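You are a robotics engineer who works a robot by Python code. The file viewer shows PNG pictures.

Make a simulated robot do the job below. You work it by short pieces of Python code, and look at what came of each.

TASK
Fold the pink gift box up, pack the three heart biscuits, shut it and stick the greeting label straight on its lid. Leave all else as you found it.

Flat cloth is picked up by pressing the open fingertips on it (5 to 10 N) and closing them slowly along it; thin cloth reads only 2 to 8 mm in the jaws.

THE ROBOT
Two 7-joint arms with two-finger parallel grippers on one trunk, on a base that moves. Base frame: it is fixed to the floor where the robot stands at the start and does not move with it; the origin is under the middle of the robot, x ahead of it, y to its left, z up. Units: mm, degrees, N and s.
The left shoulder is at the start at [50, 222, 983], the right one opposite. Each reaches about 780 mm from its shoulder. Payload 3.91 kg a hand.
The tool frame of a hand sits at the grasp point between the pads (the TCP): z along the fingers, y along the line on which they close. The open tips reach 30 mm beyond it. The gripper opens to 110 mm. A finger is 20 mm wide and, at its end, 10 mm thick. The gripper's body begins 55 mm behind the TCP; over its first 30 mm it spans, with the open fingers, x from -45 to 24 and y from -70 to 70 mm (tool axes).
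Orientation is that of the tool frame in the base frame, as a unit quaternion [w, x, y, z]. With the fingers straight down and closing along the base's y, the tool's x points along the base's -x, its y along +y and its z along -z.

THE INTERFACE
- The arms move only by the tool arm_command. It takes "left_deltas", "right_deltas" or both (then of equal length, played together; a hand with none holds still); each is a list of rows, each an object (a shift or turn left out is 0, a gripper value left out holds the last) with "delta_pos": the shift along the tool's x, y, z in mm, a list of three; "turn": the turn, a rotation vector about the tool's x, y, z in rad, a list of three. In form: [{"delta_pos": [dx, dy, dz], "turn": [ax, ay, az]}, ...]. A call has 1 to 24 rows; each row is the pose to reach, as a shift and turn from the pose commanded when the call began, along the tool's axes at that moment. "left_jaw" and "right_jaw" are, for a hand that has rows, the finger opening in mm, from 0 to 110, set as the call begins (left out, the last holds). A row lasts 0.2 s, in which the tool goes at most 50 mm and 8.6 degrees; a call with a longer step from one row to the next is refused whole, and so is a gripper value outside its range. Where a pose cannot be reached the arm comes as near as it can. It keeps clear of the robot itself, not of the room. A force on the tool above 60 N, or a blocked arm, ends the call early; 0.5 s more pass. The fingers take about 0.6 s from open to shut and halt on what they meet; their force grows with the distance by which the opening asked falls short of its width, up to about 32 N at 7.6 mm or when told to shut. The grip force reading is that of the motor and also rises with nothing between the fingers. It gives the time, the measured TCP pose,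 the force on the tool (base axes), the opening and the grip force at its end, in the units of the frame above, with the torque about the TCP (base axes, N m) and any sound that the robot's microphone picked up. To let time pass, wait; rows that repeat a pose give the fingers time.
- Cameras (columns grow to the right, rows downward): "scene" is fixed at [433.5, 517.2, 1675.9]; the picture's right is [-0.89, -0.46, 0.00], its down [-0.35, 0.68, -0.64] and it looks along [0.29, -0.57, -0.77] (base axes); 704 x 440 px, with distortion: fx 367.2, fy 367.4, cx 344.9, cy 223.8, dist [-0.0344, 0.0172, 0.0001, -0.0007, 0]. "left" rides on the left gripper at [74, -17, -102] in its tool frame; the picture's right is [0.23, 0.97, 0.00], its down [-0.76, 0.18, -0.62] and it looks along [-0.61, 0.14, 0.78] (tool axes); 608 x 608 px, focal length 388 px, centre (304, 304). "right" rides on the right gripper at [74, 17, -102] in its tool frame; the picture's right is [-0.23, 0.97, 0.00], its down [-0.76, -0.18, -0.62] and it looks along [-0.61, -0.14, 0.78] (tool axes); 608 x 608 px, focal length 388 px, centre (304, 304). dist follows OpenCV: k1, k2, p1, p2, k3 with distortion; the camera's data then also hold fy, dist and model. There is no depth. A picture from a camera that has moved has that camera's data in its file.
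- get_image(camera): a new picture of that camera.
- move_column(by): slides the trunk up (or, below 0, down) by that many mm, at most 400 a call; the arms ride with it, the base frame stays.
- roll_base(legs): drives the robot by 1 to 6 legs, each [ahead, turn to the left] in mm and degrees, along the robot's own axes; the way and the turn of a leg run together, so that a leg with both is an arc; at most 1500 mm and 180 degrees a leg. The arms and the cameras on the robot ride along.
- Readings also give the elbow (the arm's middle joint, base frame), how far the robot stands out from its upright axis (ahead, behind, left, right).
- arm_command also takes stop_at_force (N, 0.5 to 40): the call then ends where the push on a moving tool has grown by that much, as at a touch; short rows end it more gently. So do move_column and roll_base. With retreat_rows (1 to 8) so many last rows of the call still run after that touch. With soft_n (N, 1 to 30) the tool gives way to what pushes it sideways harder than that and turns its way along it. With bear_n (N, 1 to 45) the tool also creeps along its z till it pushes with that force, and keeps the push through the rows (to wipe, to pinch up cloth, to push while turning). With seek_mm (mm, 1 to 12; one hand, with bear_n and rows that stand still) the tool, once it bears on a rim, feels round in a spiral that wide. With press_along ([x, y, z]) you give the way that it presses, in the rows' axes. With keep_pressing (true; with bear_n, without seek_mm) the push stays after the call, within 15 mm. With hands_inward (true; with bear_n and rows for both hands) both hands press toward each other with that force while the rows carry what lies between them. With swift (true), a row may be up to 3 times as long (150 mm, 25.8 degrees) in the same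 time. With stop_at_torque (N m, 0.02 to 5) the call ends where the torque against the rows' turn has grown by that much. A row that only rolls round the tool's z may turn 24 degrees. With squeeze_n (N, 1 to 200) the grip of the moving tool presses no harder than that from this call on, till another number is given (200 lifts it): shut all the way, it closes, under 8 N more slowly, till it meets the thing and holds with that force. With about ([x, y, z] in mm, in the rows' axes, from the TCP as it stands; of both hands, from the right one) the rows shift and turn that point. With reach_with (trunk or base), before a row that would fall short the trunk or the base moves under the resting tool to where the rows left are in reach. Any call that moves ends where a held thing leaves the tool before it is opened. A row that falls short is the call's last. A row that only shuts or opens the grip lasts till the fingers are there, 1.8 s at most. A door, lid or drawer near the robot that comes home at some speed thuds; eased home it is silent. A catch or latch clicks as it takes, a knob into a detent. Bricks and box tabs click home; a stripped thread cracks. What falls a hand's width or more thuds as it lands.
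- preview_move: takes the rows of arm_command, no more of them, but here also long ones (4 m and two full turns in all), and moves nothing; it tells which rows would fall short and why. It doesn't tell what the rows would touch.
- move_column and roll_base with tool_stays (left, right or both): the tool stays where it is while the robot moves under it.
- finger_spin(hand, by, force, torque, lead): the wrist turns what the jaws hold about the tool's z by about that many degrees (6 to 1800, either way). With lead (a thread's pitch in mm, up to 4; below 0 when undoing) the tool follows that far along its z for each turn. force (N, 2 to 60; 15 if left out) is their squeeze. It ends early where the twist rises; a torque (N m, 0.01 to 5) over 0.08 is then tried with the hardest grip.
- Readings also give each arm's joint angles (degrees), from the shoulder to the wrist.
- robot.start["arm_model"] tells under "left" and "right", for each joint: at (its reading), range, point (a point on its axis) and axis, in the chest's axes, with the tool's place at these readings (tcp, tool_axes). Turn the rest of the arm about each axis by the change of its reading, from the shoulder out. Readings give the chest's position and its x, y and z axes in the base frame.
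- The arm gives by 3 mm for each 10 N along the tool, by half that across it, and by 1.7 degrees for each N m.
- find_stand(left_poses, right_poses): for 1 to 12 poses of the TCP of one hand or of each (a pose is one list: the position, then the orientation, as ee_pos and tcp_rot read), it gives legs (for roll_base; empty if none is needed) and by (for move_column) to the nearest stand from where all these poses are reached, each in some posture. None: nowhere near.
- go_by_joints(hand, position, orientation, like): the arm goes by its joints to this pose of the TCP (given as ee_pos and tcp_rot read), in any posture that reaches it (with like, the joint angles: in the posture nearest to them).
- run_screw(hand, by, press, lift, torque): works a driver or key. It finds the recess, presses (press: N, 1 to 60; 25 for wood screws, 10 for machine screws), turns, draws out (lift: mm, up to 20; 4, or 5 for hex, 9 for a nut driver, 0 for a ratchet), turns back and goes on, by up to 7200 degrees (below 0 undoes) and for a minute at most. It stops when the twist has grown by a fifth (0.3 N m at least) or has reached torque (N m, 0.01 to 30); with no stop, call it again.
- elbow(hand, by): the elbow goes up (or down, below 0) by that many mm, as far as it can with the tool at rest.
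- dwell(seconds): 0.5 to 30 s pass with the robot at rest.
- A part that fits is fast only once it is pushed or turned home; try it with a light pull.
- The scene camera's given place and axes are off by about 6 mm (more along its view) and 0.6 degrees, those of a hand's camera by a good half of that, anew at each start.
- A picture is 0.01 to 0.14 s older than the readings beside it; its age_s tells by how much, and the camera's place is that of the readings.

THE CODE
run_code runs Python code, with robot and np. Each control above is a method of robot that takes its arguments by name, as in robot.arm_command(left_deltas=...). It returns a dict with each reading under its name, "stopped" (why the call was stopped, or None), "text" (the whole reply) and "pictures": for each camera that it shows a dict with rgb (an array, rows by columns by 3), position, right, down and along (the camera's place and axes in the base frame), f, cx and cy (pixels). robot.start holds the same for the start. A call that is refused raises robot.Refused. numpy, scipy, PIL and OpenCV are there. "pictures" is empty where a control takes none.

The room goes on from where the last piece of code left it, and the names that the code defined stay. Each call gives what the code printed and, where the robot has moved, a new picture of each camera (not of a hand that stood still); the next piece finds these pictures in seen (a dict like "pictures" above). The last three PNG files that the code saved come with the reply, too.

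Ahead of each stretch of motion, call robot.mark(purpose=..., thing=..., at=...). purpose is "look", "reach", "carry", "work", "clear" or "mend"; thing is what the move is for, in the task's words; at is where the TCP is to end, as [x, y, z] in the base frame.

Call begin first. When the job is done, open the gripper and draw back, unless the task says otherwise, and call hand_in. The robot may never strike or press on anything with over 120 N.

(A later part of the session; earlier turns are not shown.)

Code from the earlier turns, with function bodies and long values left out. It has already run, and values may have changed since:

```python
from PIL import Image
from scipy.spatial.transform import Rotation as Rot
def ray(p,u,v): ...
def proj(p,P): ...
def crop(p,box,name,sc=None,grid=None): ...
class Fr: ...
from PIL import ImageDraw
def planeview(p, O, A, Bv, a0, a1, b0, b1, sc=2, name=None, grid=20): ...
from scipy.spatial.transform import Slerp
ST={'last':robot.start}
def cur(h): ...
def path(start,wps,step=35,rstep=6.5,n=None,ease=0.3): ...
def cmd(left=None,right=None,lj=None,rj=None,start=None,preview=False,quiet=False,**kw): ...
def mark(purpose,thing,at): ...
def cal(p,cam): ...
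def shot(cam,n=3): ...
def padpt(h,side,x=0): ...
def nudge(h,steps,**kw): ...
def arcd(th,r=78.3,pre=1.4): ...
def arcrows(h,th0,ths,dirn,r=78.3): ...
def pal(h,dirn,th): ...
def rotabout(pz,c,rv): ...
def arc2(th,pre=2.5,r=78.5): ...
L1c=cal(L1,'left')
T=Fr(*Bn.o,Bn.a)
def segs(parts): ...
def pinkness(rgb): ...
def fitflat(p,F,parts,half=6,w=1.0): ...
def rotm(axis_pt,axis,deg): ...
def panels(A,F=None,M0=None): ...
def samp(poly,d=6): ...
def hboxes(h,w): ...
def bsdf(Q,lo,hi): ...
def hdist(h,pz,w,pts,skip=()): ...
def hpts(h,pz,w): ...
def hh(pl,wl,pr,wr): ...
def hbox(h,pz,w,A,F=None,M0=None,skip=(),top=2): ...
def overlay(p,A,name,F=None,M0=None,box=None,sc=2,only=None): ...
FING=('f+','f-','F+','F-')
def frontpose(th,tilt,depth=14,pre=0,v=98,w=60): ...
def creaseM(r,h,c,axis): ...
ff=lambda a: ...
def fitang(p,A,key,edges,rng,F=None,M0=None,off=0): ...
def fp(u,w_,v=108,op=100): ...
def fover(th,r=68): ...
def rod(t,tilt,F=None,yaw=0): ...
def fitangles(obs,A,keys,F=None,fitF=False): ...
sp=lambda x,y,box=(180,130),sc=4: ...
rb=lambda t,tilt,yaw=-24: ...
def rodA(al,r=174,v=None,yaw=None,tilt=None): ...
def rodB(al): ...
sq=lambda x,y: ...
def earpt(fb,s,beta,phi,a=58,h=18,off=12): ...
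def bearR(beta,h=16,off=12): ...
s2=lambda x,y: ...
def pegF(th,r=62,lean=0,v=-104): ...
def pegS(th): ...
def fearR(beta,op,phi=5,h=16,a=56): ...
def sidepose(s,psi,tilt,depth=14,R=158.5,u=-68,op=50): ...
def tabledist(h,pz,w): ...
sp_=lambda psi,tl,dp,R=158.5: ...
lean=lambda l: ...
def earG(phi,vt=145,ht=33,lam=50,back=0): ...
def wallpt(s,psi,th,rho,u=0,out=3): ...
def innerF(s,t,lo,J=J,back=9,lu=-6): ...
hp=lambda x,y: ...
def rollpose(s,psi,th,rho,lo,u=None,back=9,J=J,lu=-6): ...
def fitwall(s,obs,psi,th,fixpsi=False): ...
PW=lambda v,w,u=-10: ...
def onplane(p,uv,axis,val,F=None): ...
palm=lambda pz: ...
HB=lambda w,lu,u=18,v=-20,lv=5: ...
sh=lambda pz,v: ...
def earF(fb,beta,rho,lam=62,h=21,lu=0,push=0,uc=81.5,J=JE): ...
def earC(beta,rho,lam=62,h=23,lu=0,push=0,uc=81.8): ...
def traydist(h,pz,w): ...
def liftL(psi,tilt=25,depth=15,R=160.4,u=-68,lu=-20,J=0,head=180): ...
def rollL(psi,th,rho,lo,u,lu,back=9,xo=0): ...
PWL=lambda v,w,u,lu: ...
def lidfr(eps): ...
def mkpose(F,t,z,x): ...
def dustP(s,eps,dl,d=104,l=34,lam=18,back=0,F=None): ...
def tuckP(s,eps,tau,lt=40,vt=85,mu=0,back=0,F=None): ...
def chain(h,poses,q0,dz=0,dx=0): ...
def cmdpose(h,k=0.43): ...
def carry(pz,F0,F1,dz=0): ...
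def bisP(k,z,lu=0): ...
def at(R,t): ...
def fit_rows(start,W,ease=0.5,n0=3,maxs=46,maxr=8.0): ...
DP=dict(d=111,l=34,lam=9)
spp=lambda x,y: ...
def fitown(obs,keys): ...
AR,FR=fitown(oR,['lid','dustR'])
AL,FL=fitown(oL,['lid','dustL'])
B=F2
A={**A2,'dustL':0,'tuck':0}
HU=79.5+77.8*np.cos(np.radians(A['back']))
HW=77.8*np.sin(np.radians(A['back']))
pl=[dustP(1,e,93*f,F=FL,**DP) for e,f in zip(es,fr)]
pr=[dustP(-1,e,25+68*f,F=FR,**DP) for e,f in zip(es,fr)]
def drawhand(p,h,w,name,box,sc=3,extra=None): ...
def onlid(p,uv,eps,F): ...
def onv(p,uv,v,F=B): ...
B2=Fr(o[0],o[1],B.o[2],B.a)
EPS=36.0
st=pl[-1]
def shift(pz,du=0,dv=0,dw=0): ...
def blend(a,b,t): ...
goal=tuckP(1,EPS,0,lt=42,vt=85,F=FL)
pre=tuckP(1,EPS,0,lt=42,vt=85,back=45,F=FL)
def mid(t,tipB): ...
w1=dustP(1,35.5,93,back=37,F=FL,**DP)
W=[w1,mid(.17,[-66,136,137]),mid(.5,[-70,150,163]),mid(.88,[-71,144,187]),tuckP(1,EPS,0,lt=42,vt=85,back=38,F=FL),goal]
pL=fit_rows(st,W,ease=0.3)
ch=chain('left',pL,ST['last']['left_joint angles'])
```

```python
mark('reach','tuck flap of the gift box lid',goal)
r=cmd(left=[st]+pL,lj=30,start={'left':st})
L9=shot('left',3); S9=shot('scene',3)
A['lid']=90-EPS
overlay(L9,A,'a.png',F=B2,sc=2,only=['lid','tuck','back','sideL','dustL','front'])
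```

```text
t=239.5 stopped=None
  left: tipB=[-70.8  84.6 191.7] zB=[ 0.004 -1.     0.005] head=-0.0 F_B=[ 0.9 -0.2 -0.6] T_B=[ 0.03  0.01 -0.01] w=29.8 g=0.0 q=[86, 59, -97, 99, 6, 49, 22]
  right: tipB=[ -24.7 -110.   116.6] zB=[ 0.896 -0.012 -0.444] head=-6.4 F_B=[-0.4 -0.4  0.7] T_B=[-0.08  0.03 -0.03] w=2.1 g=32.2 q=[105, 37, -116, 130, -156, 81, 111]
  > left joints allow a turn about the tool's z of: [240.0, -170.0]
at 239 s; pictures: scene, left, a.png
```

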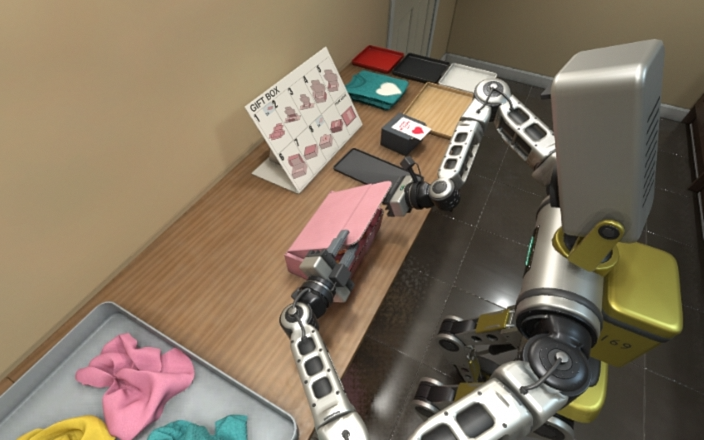

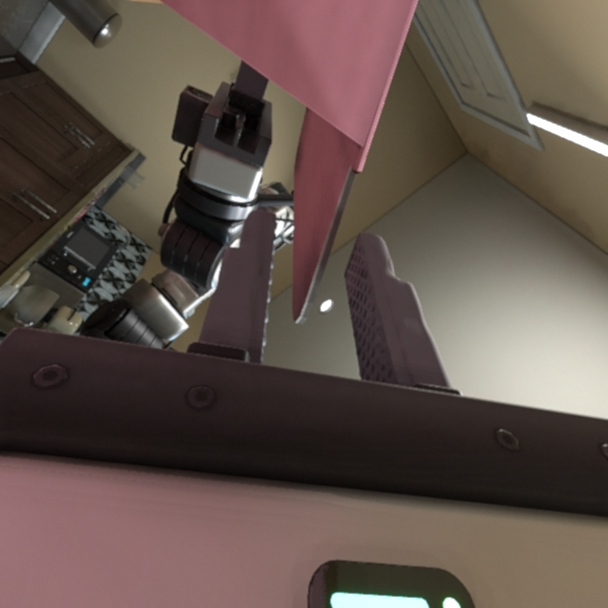

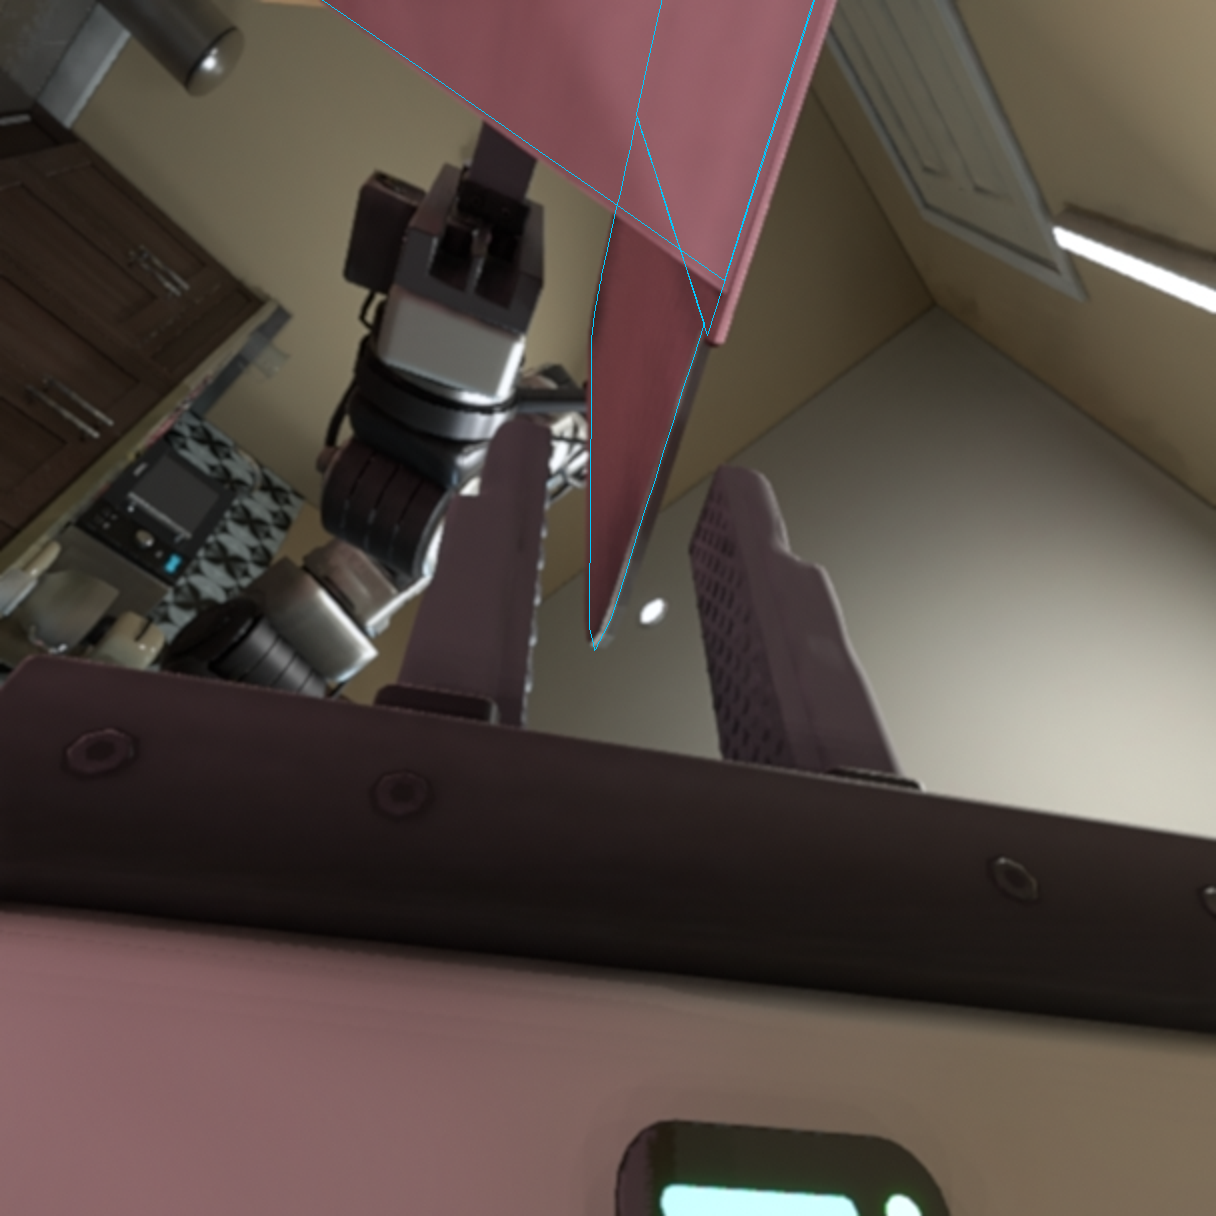

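```python
def tuckQ(eps,tau,back=0,out=0):
    p,R=tuckP(1,eps,tau,lt=42,vt=85,back=back,F=FL); e,n=lidfr(eps); a=np.radians(tau); nt=-e*np.sin(a)+n*np.cos(a)
    return (p-(1.35+out)*(FL.R@nt),R)
def lidP(eps,d=132,v=-70,gap=0,pitch=50,F=None):
    F=F or FR; e,n=lidfr(eps); k=np.radians(pitch); z=np.array([np.cos(k),0,-np.sin(k)]); x=np.array([0,1.,0]); y=np.cross(z,x)
    if y@n<0: y=-y
    c=np.array([HU,v,HW])+d*e-(2.7+gap)*n       # the lower fingertip's corner lies here
    return mkpose(F,c-9*y,z,x)
stR=pr[-1]
g0=tuckQ(36,0)
taus=np.r_[np.zeros(4),102*(lambda t:t-0.35*np.sin(2*np.pi*t)/(2*np.pi))(np.arange(1,18)/17)]
epss=36-6*np.clip((taus-60)/42,0,1)**1.5
fL=[tuckQ(e,t) for e,t in zip(epss,taus)]
hov=lidP(30,gap=14)
r1=dustP(-1,35.5,93,back=37,F=FR,**DP)
def midR(t,tipB): return at(blend(r1[1],hov[1],t),B.P(tipB))
WR=[r1,midR(.12,[-66,-148,140]),midR(.4,[-60,-152,178]),midR(.8,[-40,-112,190]),hov]
pR=[stR]+path(stR,WR,n=len(fL)-1,ease=0.2)
pp=[stR]+pR; print('max step',max(np.linalg.norm(a[0]-b[0]) for a,b in zip(pp,pp[1:])),max(np.degrees(Rot.from_matrix(a[1].T@b[1]).magnitude()) for a,b in zip(pp,pp[1:])),np.diff(taus).max())
cl=chain('left',fL,ST['last']['left_joint angles']); cr=chain('right',pR,ST['last']['right_joint angles'])
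for e,t,a,b,c,d in zip(epss,taus,fL,pR,cl,cr):
    Ai={**A,'lid':90-e,'tuck':t}
    print(round(e,1),round(t),'L',hbox('left',a,2,Ai,B2,skip=('f+','f-'),top=1),tabledist('left',a,2),traydist('left',a,2),c[1:],'| R',B.inv(b[0]+30*b[1][:,2]).round(),hbox('right',b,16,Ai,B2,top=1),hh(a,2,b,16)[0],d)
r=cmd(left=fL,right=pR,start={'left':g0,'right':stR},preview=True)
```

```text
max step 26.69146887652793 6.114432385231738 8.088067585259928
36.0 0 L tuck/F-:8.3 107.1 102.9 (np.float64(0.0), 45, 4) | R [ -23. -111.  114.] dustR/f-:7.3 127.7 ([109, 35, -121, 130, -156, 79, 115], np.float64(0.0), 8, 5)
36.0 0 L tuck/F-:8.3 107.1 102.9 (np.float64(0.0), 45, 4) | R [ -47. -110.  126.] dustR/f-:7.5 129.1 ([111, 36, -120, 135, -154, 82, 116], np.float64(0.0), 9, 4)
36.0 0 L tuck/F-:8.3 107.1 102.9 (np.float64(0.0), 45, 4) | R [ -58. -112.  132.] dustR/f-:14.8 133.2 ([112, 37, -119, 138, -153, 84, 114], np.float64(0.0), 6, 4)
36.0 0 L tuck/F-:8.3 107.1 102.9 (np.float64(0.0), 45, 4) | R [ -63. -129.  136.] dustR/f-:19.5 151.3 ([109, 44, -116, 140, -153, 82, 104], np.float64(0.0), 4, 4)
36.0 4 L tuck/F-:8.3 109.1 101.8 (np.float64(0.0), 45, 4) | R [ -66. -147.  139.] dustR/f-:29.2 169.3 ([105, 52, -110, 141, -153, 80, 92], np.float64(0.0), 2, 4)
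36.0 8 L tuck/F-:8.3 111.5 100.8 (np.float64(0.0), 44, 4) | R [ -66. -149.  145.] dustR/f-:32.0 172.4 ([104, 54, -106, 141, -150, 79, 84], np.float64(0.0), 2, 4)
36.0 13 L tuck/F-:8.3 113.1 99.8 (np.float64(0.0), 44, 4) | R [ -65. -151.  153.] tuck/F-:25.8 175.4 ([103, 55, -102, 141, -146, 78, 75], np.float64(0.0), 3, 4)
36.0 18 L tuck/F-:8.3 109.2 98.9 (np.float64(0.0), 44, 4) | R [ -64. -151.  163.] tuck/F-:20.9 178.6 ([103, 56, -99, 140, -141, 77, 66], np.float64(0.0), 4, 4)
36.0 25 L tuck/F-:8.3 105.5 98.1 (np.float64(0.0), 44, 4) | R [ -62. -152.  172.] tuck/F-:23.0 181.4 ([104, 57, -96, 139, -136, 76, 58], np.float64(0.0), 5, 4)
36.0 31 L tuck/F-:8.3 102.2 97.7 (np.float64(0.0), 44, 4) | R [ -60. -152.  178.] tuck/f-:25.2 184.5 ([105, 57, -94, 137, -132, 76, 50], np.float64(0.0), 6, 4)
36.0 39 L tuck/F-:8.3 96.1 96.2 (np.float64(0.0), 44, 4) | R [ -58. -150.  181.] tuck/f-:25.8 186.7 ([105, 56, -93, 135, -129, 76, 42], np.float64(0.0), 8, 4)
36.0 47 L tuck/F-:8.3 85.3 89.7 (np.float64(0.0), 45, 4) | R [ -56. -146.  184.] tuck/f-:25.2 187.3 ([107, 54, -93, 134, -126, 76, 35], np.float64(0.0), 10, 4)
36.0 55 L tuck/F-:8.3 75.9 84.5 (np.float64(0.0), 45, 4) | R [ -53. -140.  187.] tuck/f-:23.9 186.9 ([108, 52, -94, 131, -123, 76, 29], np.float64(0.0), 12, 4)
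35.9 63 L tuck/F-:8.3 68.2 80.6 (np.float64(0.0), 46, 4) | R [ -50. -132.  189.] tuck/f-:22.7 186.1 ([109, 50, -94, 129, -120, 77, 23], np.float64(0.0), 14, 4)
35.2 71 L tuck/F-:8.3 61.3 77.7 (np.float64(0.0), 47, 4) | R [ -46. -124.  190.] tuck/f-:21.9 185.5 ([111, 47, -95, 127, -118, 77, 18], np.float64(0.0), 17, 4)
34.4 77 L tuck/F-:8.3 56.1 75.8 (np.float64(0.0), 48, 4) | R [ -43. -117.  190.] lid/f-:19.9 184.9 ([112, 45, -96, 125, -116, 77, 13], np.float64(0.0), 19, 4)
33.5 84 L tuck/F-:8.3 52.8 74.8 (np.float64(0.0), 49, 4) | R [ -38. -109.  190.] lid/f-:17.0 183.0 ([113, 42, -96, 122, -114, 78, 8], np.float64(0.0), 21, 4)
32.5 89 L dustL/F-:6.2 51.1 74.3 (np.float64(0.0), 50, 4) | R [ -33. -101.  186.] lid/f-:12.4 177.2 ([113, 40, -97, 120, -113, 78, 4], np.float64(0.0), 24, 4)
31.7 94 L dustL/F-:5.4 50.6 74.0 (np.float64(0.0), 51, 4) | R [-26. -91. 179.] lid/f-:8.8 165.2 ([112, 37, -98, 117, -113, 78, 1], np.float64(0.0), 26, 4)
30.8 98 L dustL/F-:5.3 48.9 73.9 (np.float64(0.0), 52, 4) | R [-19. -81. 172.] lid/f-:8.8 152.0 ([112, 34, -99, 114, -113, 78, -3], np.float64(0.0), 29, 4)
30.0 102 L dustL/F-:5.2 45.7 73.7 (np.float64(0.0), 53, 4) | R [-12. -71. 164.] lid/f-:8.3 138.7 ([111, 30, -100, 111, -112, 77, -7], np.float64(0.0), 32, 4)
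every row is in reach
at 239 s; pictures: scene
```

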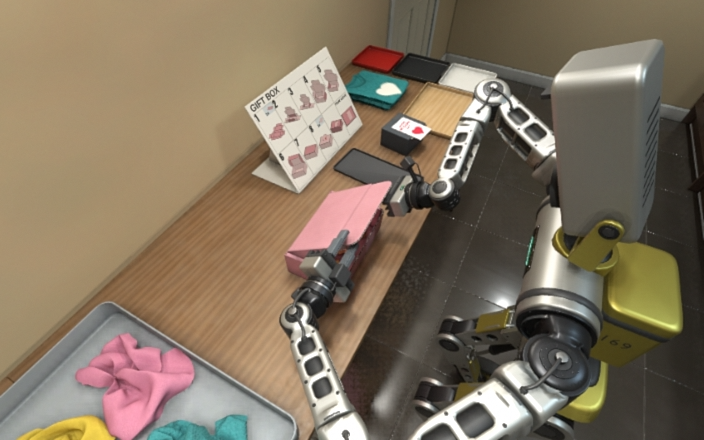

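```python
mark('work','tuck flap of the gift box lid',tuckQ(36,14))
r=cmd(left=[g0,g0,g0,tuckQ(36,4),tuckQ(36,9),tuckQ(36,14)],lj=0,start={'left':goal})
L9=shot('left',2); overlay(L9,{**A,'tuck':14},'a.png',F=B2,box=(150,0,500,400),sc=2,only=['lid','tuck','back','sideL','dustL','front'])
```

```text
t=241.1 stopped=None
  left: tipB=[-76.6  84.1 184.9] zB=[-0.002 -1.    -0.002] head=-0.1 F_B=[-1.2 -0.4 -0.1] T_B=[ 0.09  0.28 -0.1 ] w=1.7 g=31.9 q=[82, 60, -94, 100, 3, 49, 10]
  right: tipB=[ -24.9 -110.6  115.6] zB=[ 0.897 -0.01  -0.442] head=-6.6 F_B=[-1.1 -1.   1.6] T_B=[-0.07 -0.07  0.04] w=2.1 g=32.1 q=[105, 37, -116, 130, -157, 81, 112]
  > left joints allow a turn about the tool's z of: [230.0, -190.0]
at 241 s; pictures: scene, left, a.png
```

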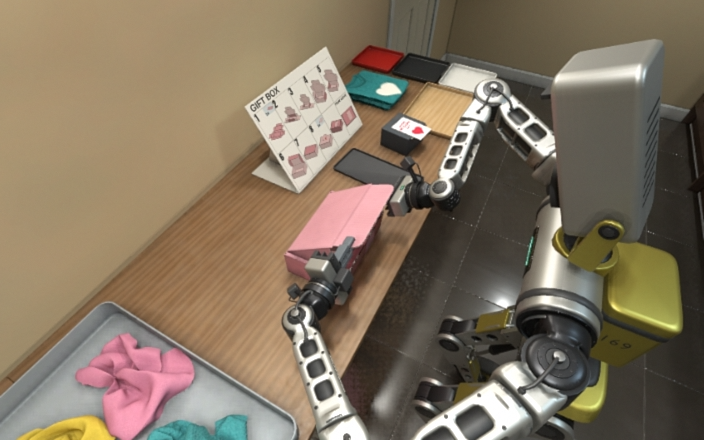

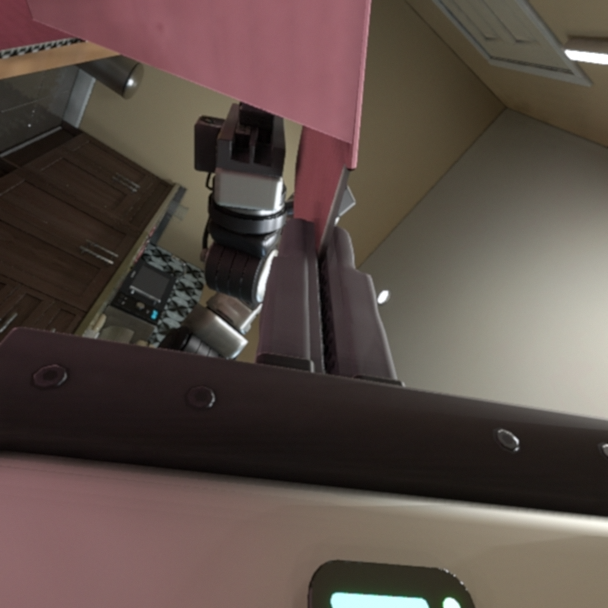

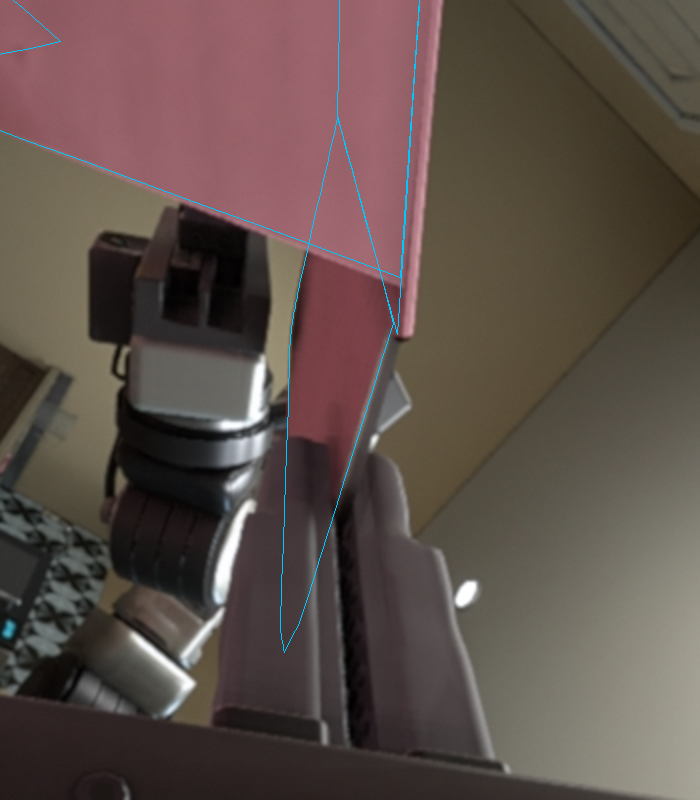

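```python
for t in (14,18,20,22,24,26,30): print(t,hbox('right',cur('right'),2,{**A,'tuck':t},B2,skip=FING,top=2))
L9=shot('left',3)
im=Image.fromarray(L9['rgb']).crop((180,80,380,280)).resize((1000,1000),Image.BICUBIC); d=ImageDraw.Draw(im)
pz=cur('right'); lo,hi=hboxes('right',2)['body']
for P in ([[24,-70,-55],[24,70,-55],[24,70,-115],[24,-70,-115],[24,-70,-55]],):
    uv=(proj(L9,np.array(P)@pz[1].T+pz[0])-(180,80)+.5)*5; d.line([tuple(x) for x in uv],fill=(255,255,0))
for t in (14,22):
    P=panels({**A,'tuck':t},B2)['tuck']; uv=(proj(L9,P)-(180,80)+.5)*5; d.line([tuple(x) for x in uv],fill=(0,255,255))
im.save('a.png')
```

```text
14 tuck/body:8.6 lid/body:51.5
18 tuck/body:3.5 lid/body:51.5
20 tuck/body:1.0 lid/body:51.5
22 tuck/body:-1.5 lid/body:51.5
24 tuck/body:-3.7 lid/body:51.5
26 tuck/body:-6.2 lid/body:51.5
30 tuck/body:-10.8 lid/body:51.5
at 241 s; pictures: a.png
```

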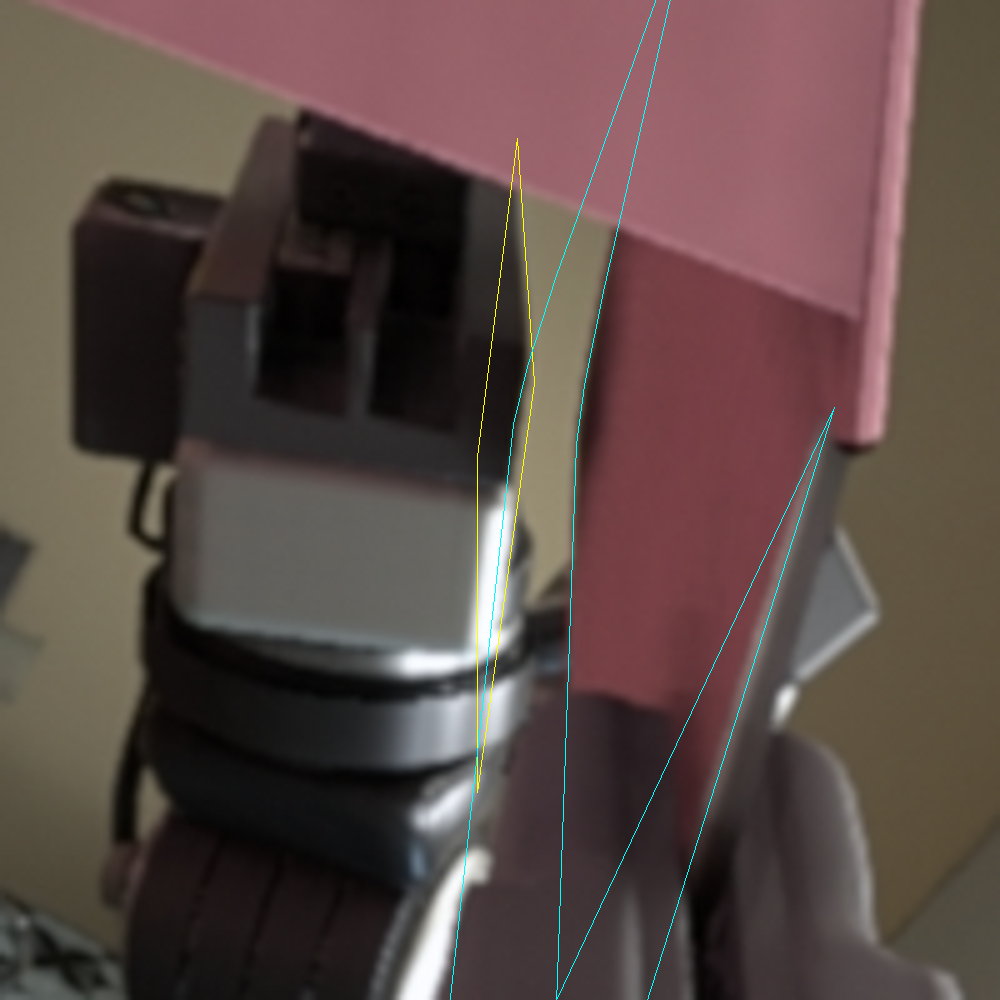

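```python
def lidP(eps,d=80,v=-60,gap=0,w=16,F=None):
    F=F or FR; e,n=lidfr(eps); c=np.array([HU,v,HW+0.3])+d*e-(2.7+gap)*n     # outer corner of the finger nearest the robot
    return mkpose(F,c+np.array([w/2+8,0,0]),np.array([0,0,-1.]),np.array([0,1.,0]))
hov=lidP(36,gap=1.0)
r1=dustP(-1,35.5,93,back=37,F=FR,**DP)
def midR(t,tipB): return at(blend(r1[1],hov[1],t),B.P(tipB))
WR=[r1,midR(.13,[-62,-146,138]),midR(.36,[-35,-172,160]),midR(.7,[10,-150,175]),midR(.95,[36,-85,165]),lidP(36,gap=12),hov]
pR=[stR]+fit_rows(stR,WR,ease=0.4); print(len(pR))
cr=chain('right',pR,ST['last']['right_joint angles']); Ai={**A,'tuck':14}
for b,d in zip(pR,cr): print(B.inv(b[0]+30*b[1][:,2]).round(),hbox('right',b,16,Ai,B2,top=2),hh(cur('left'),2,b,16)[0],tabledist('right',b,16),d)
r=cmd(right=pR,start={'right':stR},preview=True)
```

```text
22
[ -23. -111.  114.] dustR/f-:7.3 tuck/body:8.3 125.6 106.0 ([109, 35, -121, 130, -156, 79, 115], np.float64(0.0), 8, 5)
[ -45. -111.  124.] dustR/f-:7.4 tuck/body:9.2 126.8 115.8 ([111, 36, -120, 134, -154, 82, 116], np.float64(0.0), 9, 4)
[ -56. -111.  131.] dustR/f-:13.5 tuck/body:14.2 129.6 122.7 ([112, 36, -120, 137, -153, 84, 116], np.float64(0.0), 7, 4)
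[ -58. -117.  134.] dustR/f-:14.3 tuck/body:16.9 138.0 126.3 ([109, 42, -115, 138, -152, 81, 107], np.float64(0.0), 6, 4)
[ -60. -131.  136.] dustR/f-:17.6 tuck/body:19.9 155.1 127.9 ([104, 50, -108, 139, -150, 78, 94], np.float64(0.0), 4, 4)
[ -62. -146.  138.] tuck/body:24.5 dustR/f-:25.8 172.0 129.8 ([98, 56, -99, 139, -146, 74, 81], np.float64(0.0), 4, 4)
[ -60. -155.  143.] tuck/body:27.7 dustR/f-:31.9 183.4 134.1 ([94, 60, -92, 138, -139, 71, 69], np.float64(0.0), 6, 4)
[ -53. -164.  149.] tuck/body:30.3 dustR/f-:36.5 194.3 140.3 ([94, 62, -87, 134, -129, 68, 55], np.float64(0.0), 10, 4)
[ -43. -170.  156.] tuck/body:33.4 lid/f-:39.1 203.1 147.2 ([94, 62, -84, 128, -119, 67, 42], np.float64(0.0), 15, 4)
[ -33. -172.  161.] tuck/body:37.8 lid/f-:39.3 207.7 152.6 ([96, 61, -83, 122, -110, 67, 29], np.float64(0.0), 21, 4)
[ -23. -170.  166.] lid/f-:37.8 dustR/f-:38.3 209.3 157.7 ([98, 57, -83, 116, -103, 70, 17], np.float64(0.0), 28, 4)
[ -13. -165.  170.] lid/f-:36.2 dustR/f-:36.6 209.4 162.8 ([100, 53, -84, 108, -96, 72, 6], np.float64(0.0), 35, 4)
[  -3. -160.  174.] lid/f-:35.1 dustR/f-:35.5 208.5 167.0 ([103, 48, -87, 101, -90, 75, -3], np.float64(0.0), 39, 6)
[   6. -153.  175.] lid/f-:34.2 dustR/f-:34.6 206.7 169.5 ([105, 43, -90, 93, -85, 78, -12], np.float64(0.0), 36, 6)
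[  13. -146.  175.] lid/f-:32.4 dustR/f-:32.7 203.3 170.1 ([108, 38, -93, 86, -81, 81, -21], np.float64(0.0), 34, 6)
[  19. -133.  173.] lid/f-:29.0 dustR/f-:29.2 194.4 169.8 ([109, 33, -96, 79, -77, 83, -27], np.float64(0.0), 32, 6)
[  24. -118.  171.] lid/f-:26.6 dustR/f-:26.6 182.7 168.9 ([110, 27, -99, 72, -74, 85, -33], np.float64(0.0), 30, 6)
[  29. -103.  169.] lid/f-:26.7 dustR/f-:26.7 170.9 167.6 ([111, 21, -101, 65, -71, 87, -39], np.float64(0.0), 27, 6)
[ 34. -90. 166.] lid/f-:28.3 dustR/f-:31.7 160.2 165.9 ([111, 15, -103, 58, -69, 89, -44], np.float64(0.0), 25, 6)
[ 40. -76. 159.] lid/f-:27.4 dustR/f-:38.5 148.1 160.1 ([109, 10, -105, 51, -68, 91, -49], np.float64(0.0), 23, 6)
[ 46. -62. 143.] lid/f-:18.5 dustR/f-:44.2 133.1 144.1 ([107, 5, -105, 45, -69, 92, -53], np.float64(0.0), 22, 6)
[ 41. -61. 128.] lid/f-:3.0 dustR/f-:41.5 123.8 129.2 ([106, 6, -104, 48, -70, 91, -51], np.float64(0.0), 23, 6)
every row is in reach
at 241 s; pictures: scene
```

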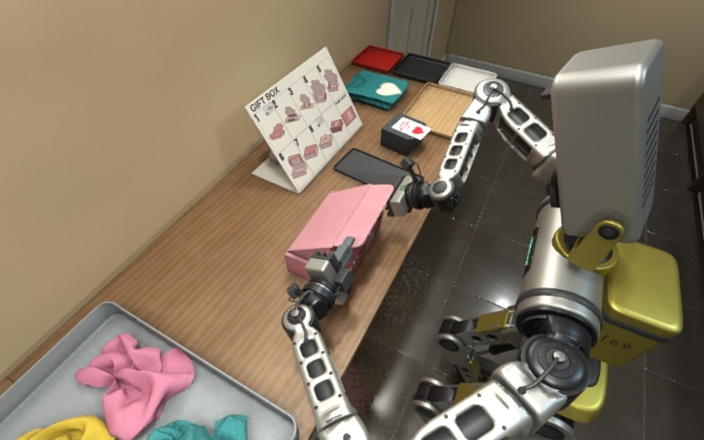

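```python
WR=[r1,midR(.13,[-62,-146,138]),midR(.36,[-35,-170,158]),midR(.7,[8,-145,172]),midR(.96,[35,-75,158]),hov]
pR=[stR]+fit_rows(stR,WR,ease=0.5); print(len(pR),[hbox('right',b,16,Ai,B2,top=1) for b in pR[-8:]])
mark('reach','lid of the pink gift box',hov)
r=cmd(right=pR,rj=16,start={'right':stR})
L9=shot('left',2); overlay(L9,{**A,'tuck':14},'a.png',F=B2,box=(0,0,500,400),sc=2,only=['lid','tuck','back','sideL','dustL','front'])
```

```text
23 ['lid/f-:25.5', 'lid/f-:22.5', 'lid/f-:21.5', 'lid/f-:22.5', 'lid/f-:23.0', 'lid/f-:22.5', 'lid/f-:14.1', 'lid/f-:3.0']
t=246.4 stopped=None
  left: tipB=[-74.6  83.8 184.7] zB=[ 0.005 -1.    -0.001] head=0.3 F_B=[ 1.6 -0.   1. ] T_B=[0.06 0.2  0.2 ] w=1.7 g=32.0 q=[82, 60, -94, 100, 3, 48, 9]
  right: tipB=[ 40.  -60.1 129.9] zB=[ 0.007  0.001 -1.   ] head=89.7 F_B=[ 0.6 -0.3  3. ] T_B=[0.   0.05 0.  ] w=15.6 g=0.1 q=[109, 6, -112, 50, -64, 88, -52]
  > right joints allow a turn about the tool's z of: [230.0, -120.0]
at 246 s; pictures: scene, right, a.png
```

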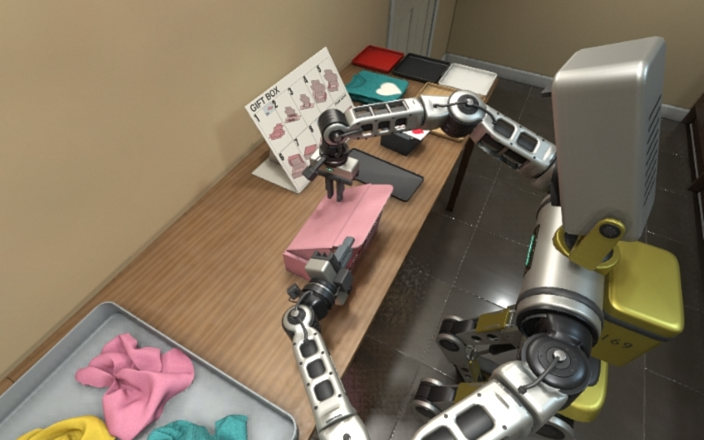

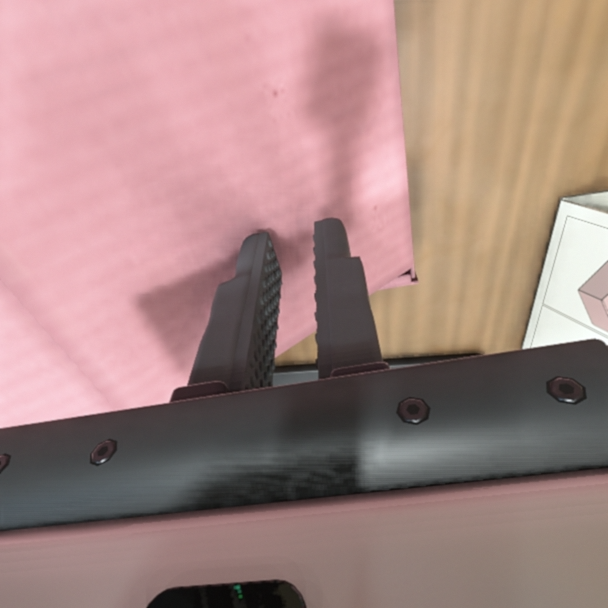

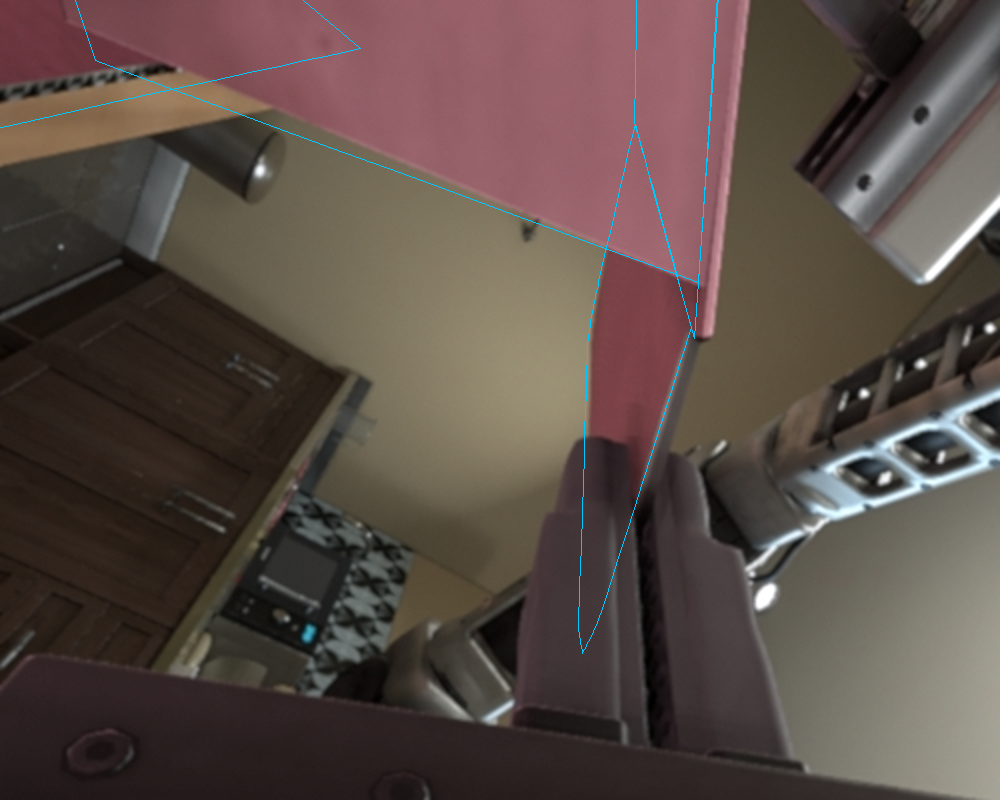

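```python
L9=shot('left',3); R9=shot('right',3); S9=shot('scene',4)
overlay(L9,{**A,'tuck':14},'a.png',F=B2,box=(0,0,200,100),sc=6,only=['front','dustL','sideL','sideR'])
overlay(S9,{**A,'tuck':14},'b.png',F=B2,box=(275,160,410,305),sc=6,only=['lid','tuck','sideL','front'])
overlay(R9,{**A,'tuck':14},'c.png',F=B2,box=(250,0,608,380),sc=2,only=['lid','back','sideR'])
print(B.inv(np.array(L9['position'])))
```

```text
[-16.19791639 215.65655334 137.06015801]
at 246 s; pictures: a.png, b.png, c.png
```

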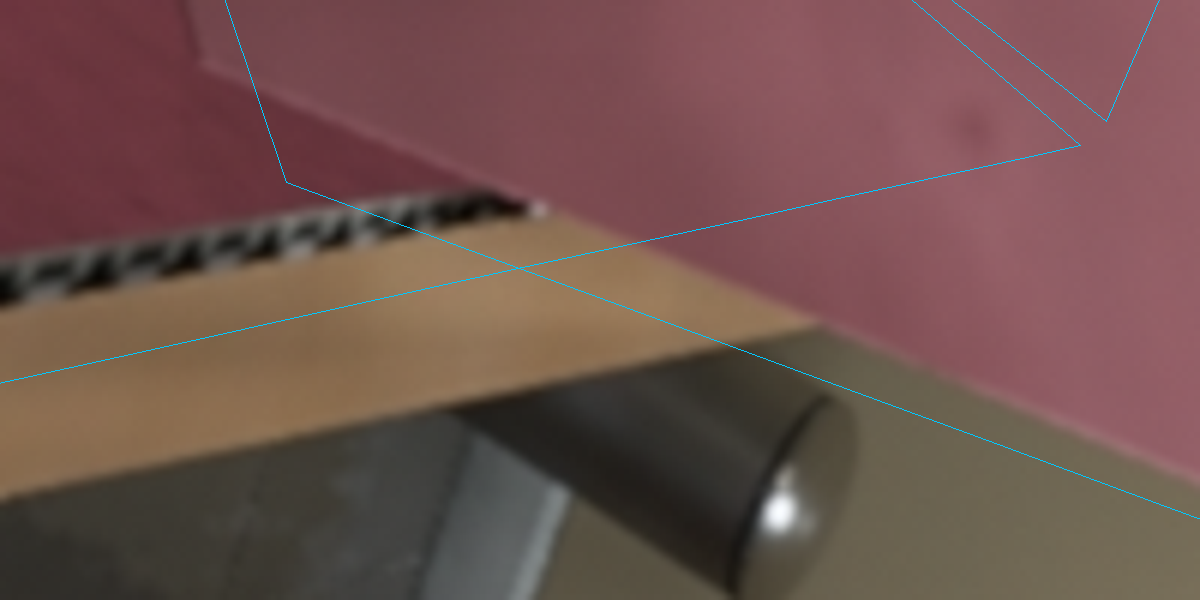

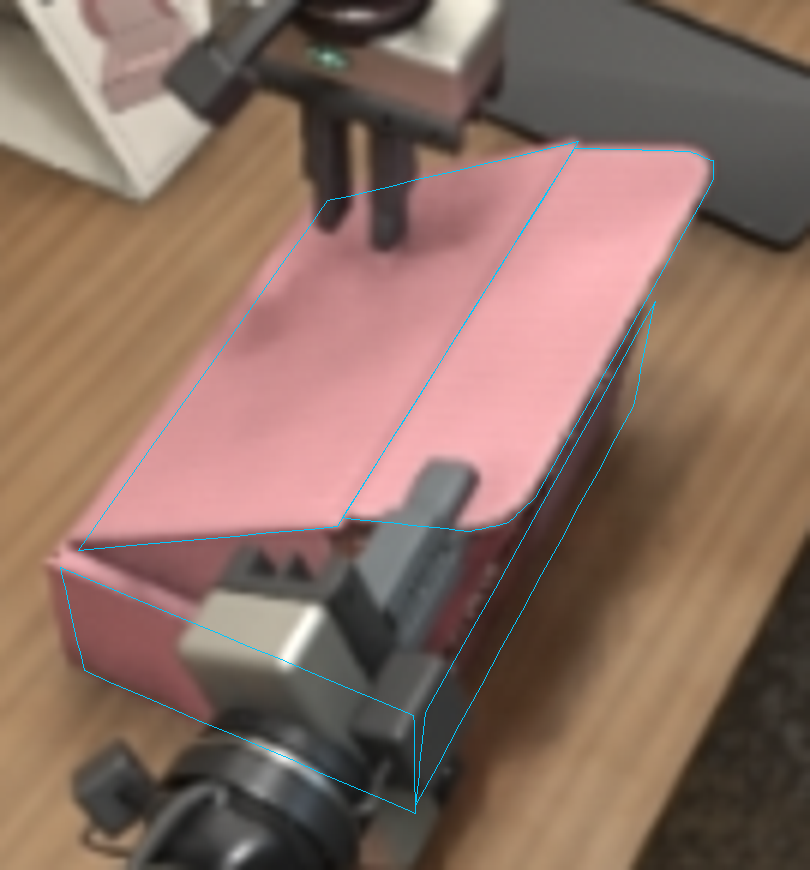

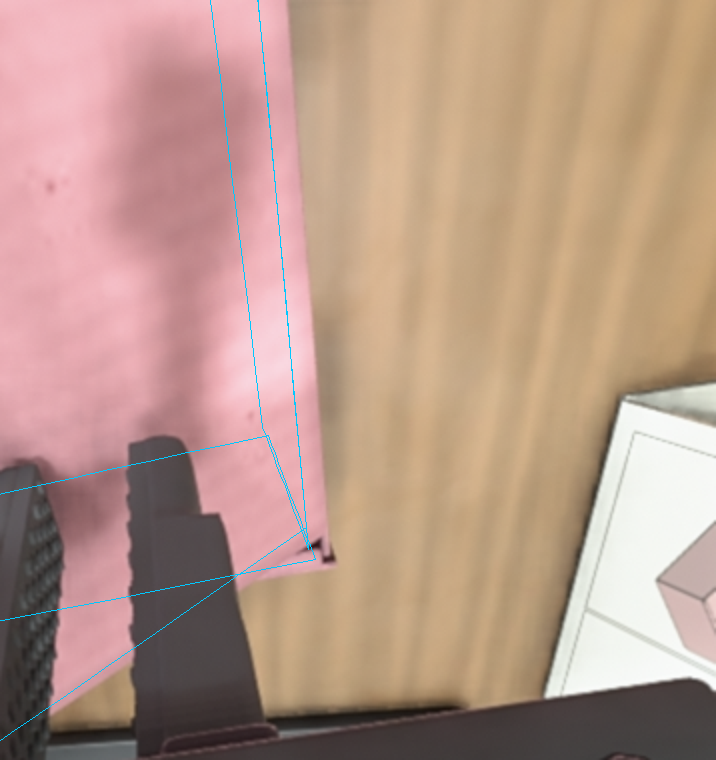

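```python
def onw(p,uv,w,F=B):
    d=ray(p,*uv); d=d[1] if isinstance(d,tuple) else d; c=F.inv(np.array(p['position'])); d=F.R.T@d; return (c+d*(w-c[2])/d[2]).round(1)
for w in (74,77.7,81):
    print(w,'front inner',[onw(L9,sp(x,y,(0,0),6),w) for x,y in [(0,250),(250,213),(470,183)]],'outer',[onw(L9,sp(x,y,(0,0),6),w) for x,y in [(0,312),(540,217)]])
print('table edge',[onw(L9,sp(x,y,(0,0),6),-1.4) for x,y in [(0,497),(810,328)]], B.inv(np.array([553+0.0254*-100,-100,850.3])),B.inv(np.array([553,0,850.3])))
print('back right corner',onw(R9,sp(335,563,(250,0),2),79),'hinge',onw(R9,sp(290,10,(250,0),2),79),onw(R9,sp(320,400,(250,0),2),79))
print('scene',[onw(S9,sp(x,y,(275,160),6),w) for x,y,w in [(47,562,78),(70,665,0),(497,570,77.7),(455,640,77.7)]])
```

```text
74 front inner [array([-74.1,  82.4,  74. ]), array([-74.1,  59.8,  74. ]), array([-74.2,  32.7,  74. ])] outer [array([-77.3,  81.4,  74. ]), array([-77.5,  19.8,  74. ])]
77.7 front inner [array([-70.7,  90.2,  77.7]), array([-70.7,  68.9,  77.7]), array([-70.8,  43.5,  77.7])] outer [array([-73.7,  89.2,  77.7]), array([-73.9,  31.3,  77.7])]
81 front inner [array([-67.7,  97.2,  81. ]), array([-67.7,  77.1,  81. ]), array([-67.8,  53. ,  81. ])] outer [array([-70.5,  96.3,  81. ]), array([-70.7,  41.5,  81. ])]
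table edge [array([-173. ,  -86.6,   -1.4]), array([-188. , -378.7,   -1.4])] [-174.11410505  -91.65878857   -1.4       ] [-169.38353969    8.26154645   -1.4       ]
back right corner [  93.3 -125.5   79. ] hinge [91.8  2.4 79. ] [ 92.3 -75.2  79. ]
scene [array([ 94.9, 123.2,  78. ]), array([ 95.1, 123.7,   0. ]), array([-74.3,  46.1,  77.7]), array([-73.3,  84.5,  77.7])]
at 246 s; pictures: none, as the robot has not moved
```

```python
n=14; t=np.arange(1,n+1)/n; t=t-0.25*np.sin(2*np.pi*t)/(2*np.pi)
taus=14+87*t; epss=36-5*np.clip((taus-60)/41,0,1)**1.5; print(np.diff(taus).max())
fL=[tuckQ(e,a) for e,a in zip(epss,taus)]; fR=[lidP(e,gap=1.0) for e in epss]
mark('work','tuck flap of the gift box lid',fL[-1])
r=cmd(left=fL,right=fR,start={'left':tuckQ(36,14),'right':hov})
L9=shot('left',3); R9=shot('right',3); S9=shot('scene',3)
o=B.P(12,0,0); B3=Fr(o[0],o[1],B.o[2],B.a); A3={**A,'back':92.,'lid':180-92-31,'tuck':101,'dustL':90,'dustR':90}
overlay(L9,A3,'a.png',F=B3,box=(50,0,608,420),sc=2,only=['lid','tuck','back','sideL','dustL','front'])
```

```text
7.716226348604366
t=250.2 stopped=None
  left: tipB=[-59.9  83.7 116.8] zB=[-0.011 -1.    -0.008] head=-1.9 F_B=[-1.6 -0.7 -0.5] T_B=[ 0.31  0.42 -0.25] w=1.7 g=32.2 q=[60, 53, -75, 90, -11, 54, -80]
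  right: tipB=[ 35.8 -60.3 123.9] zB=[ 0.009  0.003 -1.   ] head=89.6 F_B=[ 0.6 -0.3  3.1] T_B=[0.01 0.02 0.  ] w=15.9 g=0.2 q=[110, 6, -114, 52, -62, 86, -51]
  > left joints allow a turn about the tool's z of: [120.0, -290.0]
  > right joints allow a turn about the tool's z of: [230.0, -120.0]
at 250 s; pictures: scene, right, left, a.png
```

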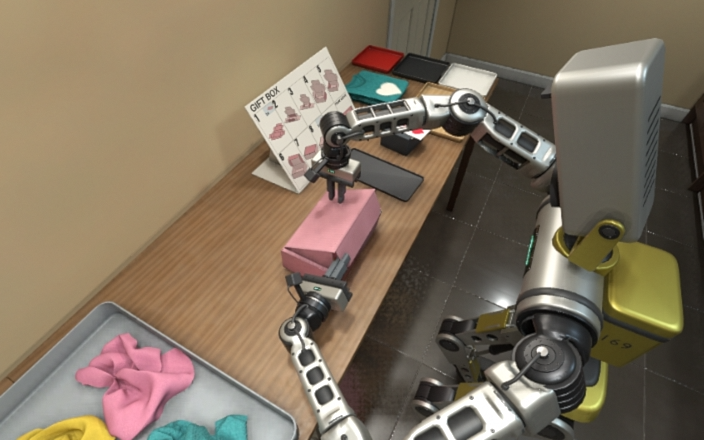

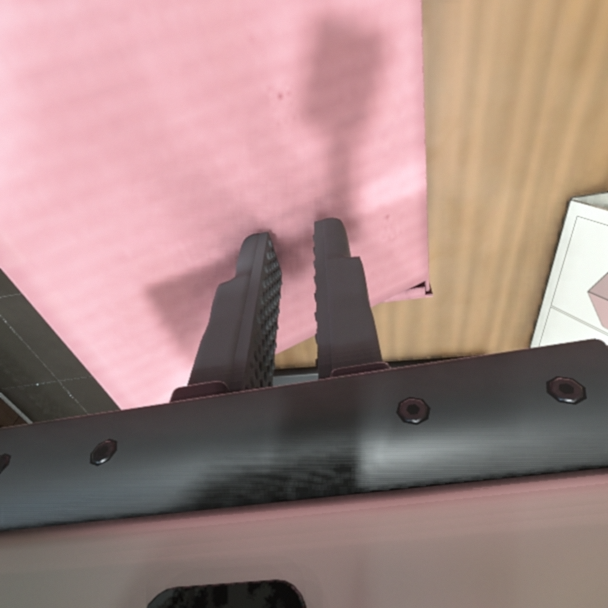

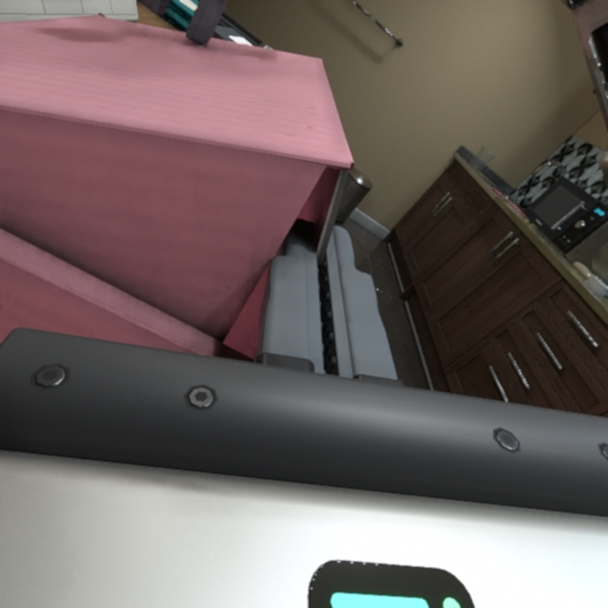

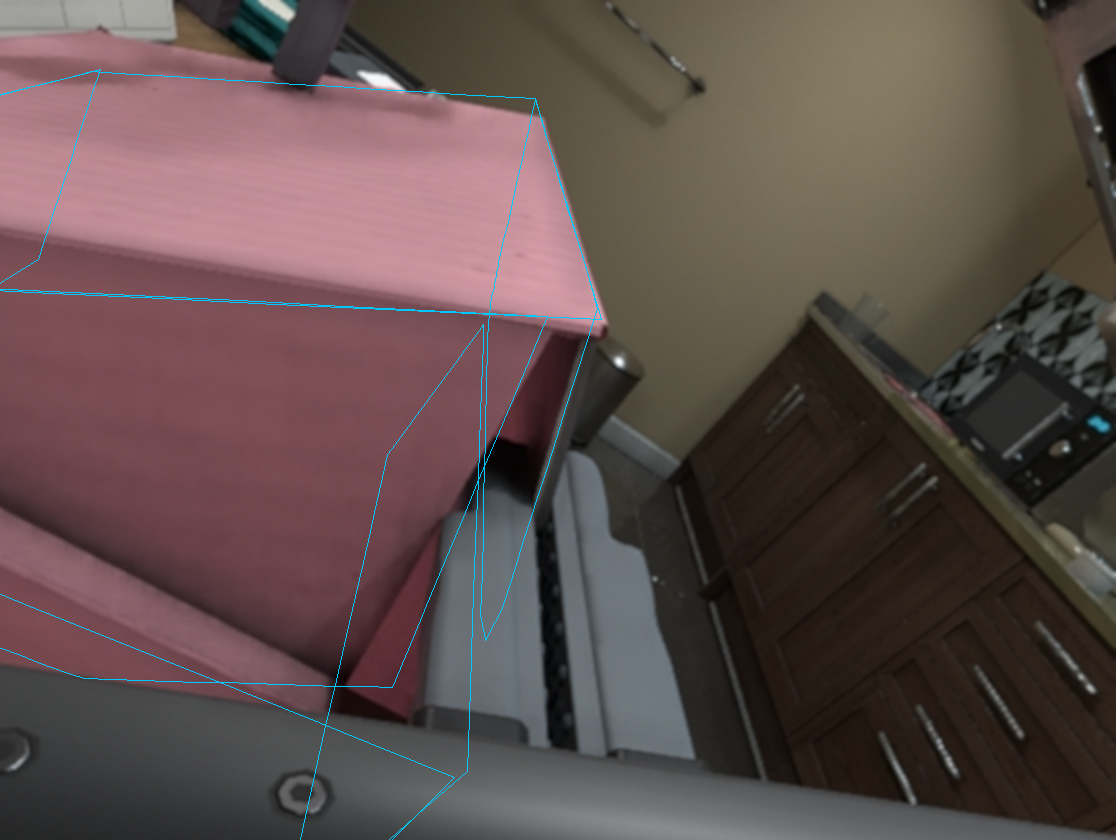

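```python
overlay(S9,A3,'a.png',F=B3,box=(270,165,405,300),sc=7,only=['lid','tuck','sideL','front'])
overlay(R9,A3,'c.png',F=B3,box=(0,0,608,440),sc=2,only=['lid','back','sideR'])
crop(L9,(170,130,420,380),'b.png',4)
```

```text
at 250 s; pictures: a.png, c.png, b.png
```

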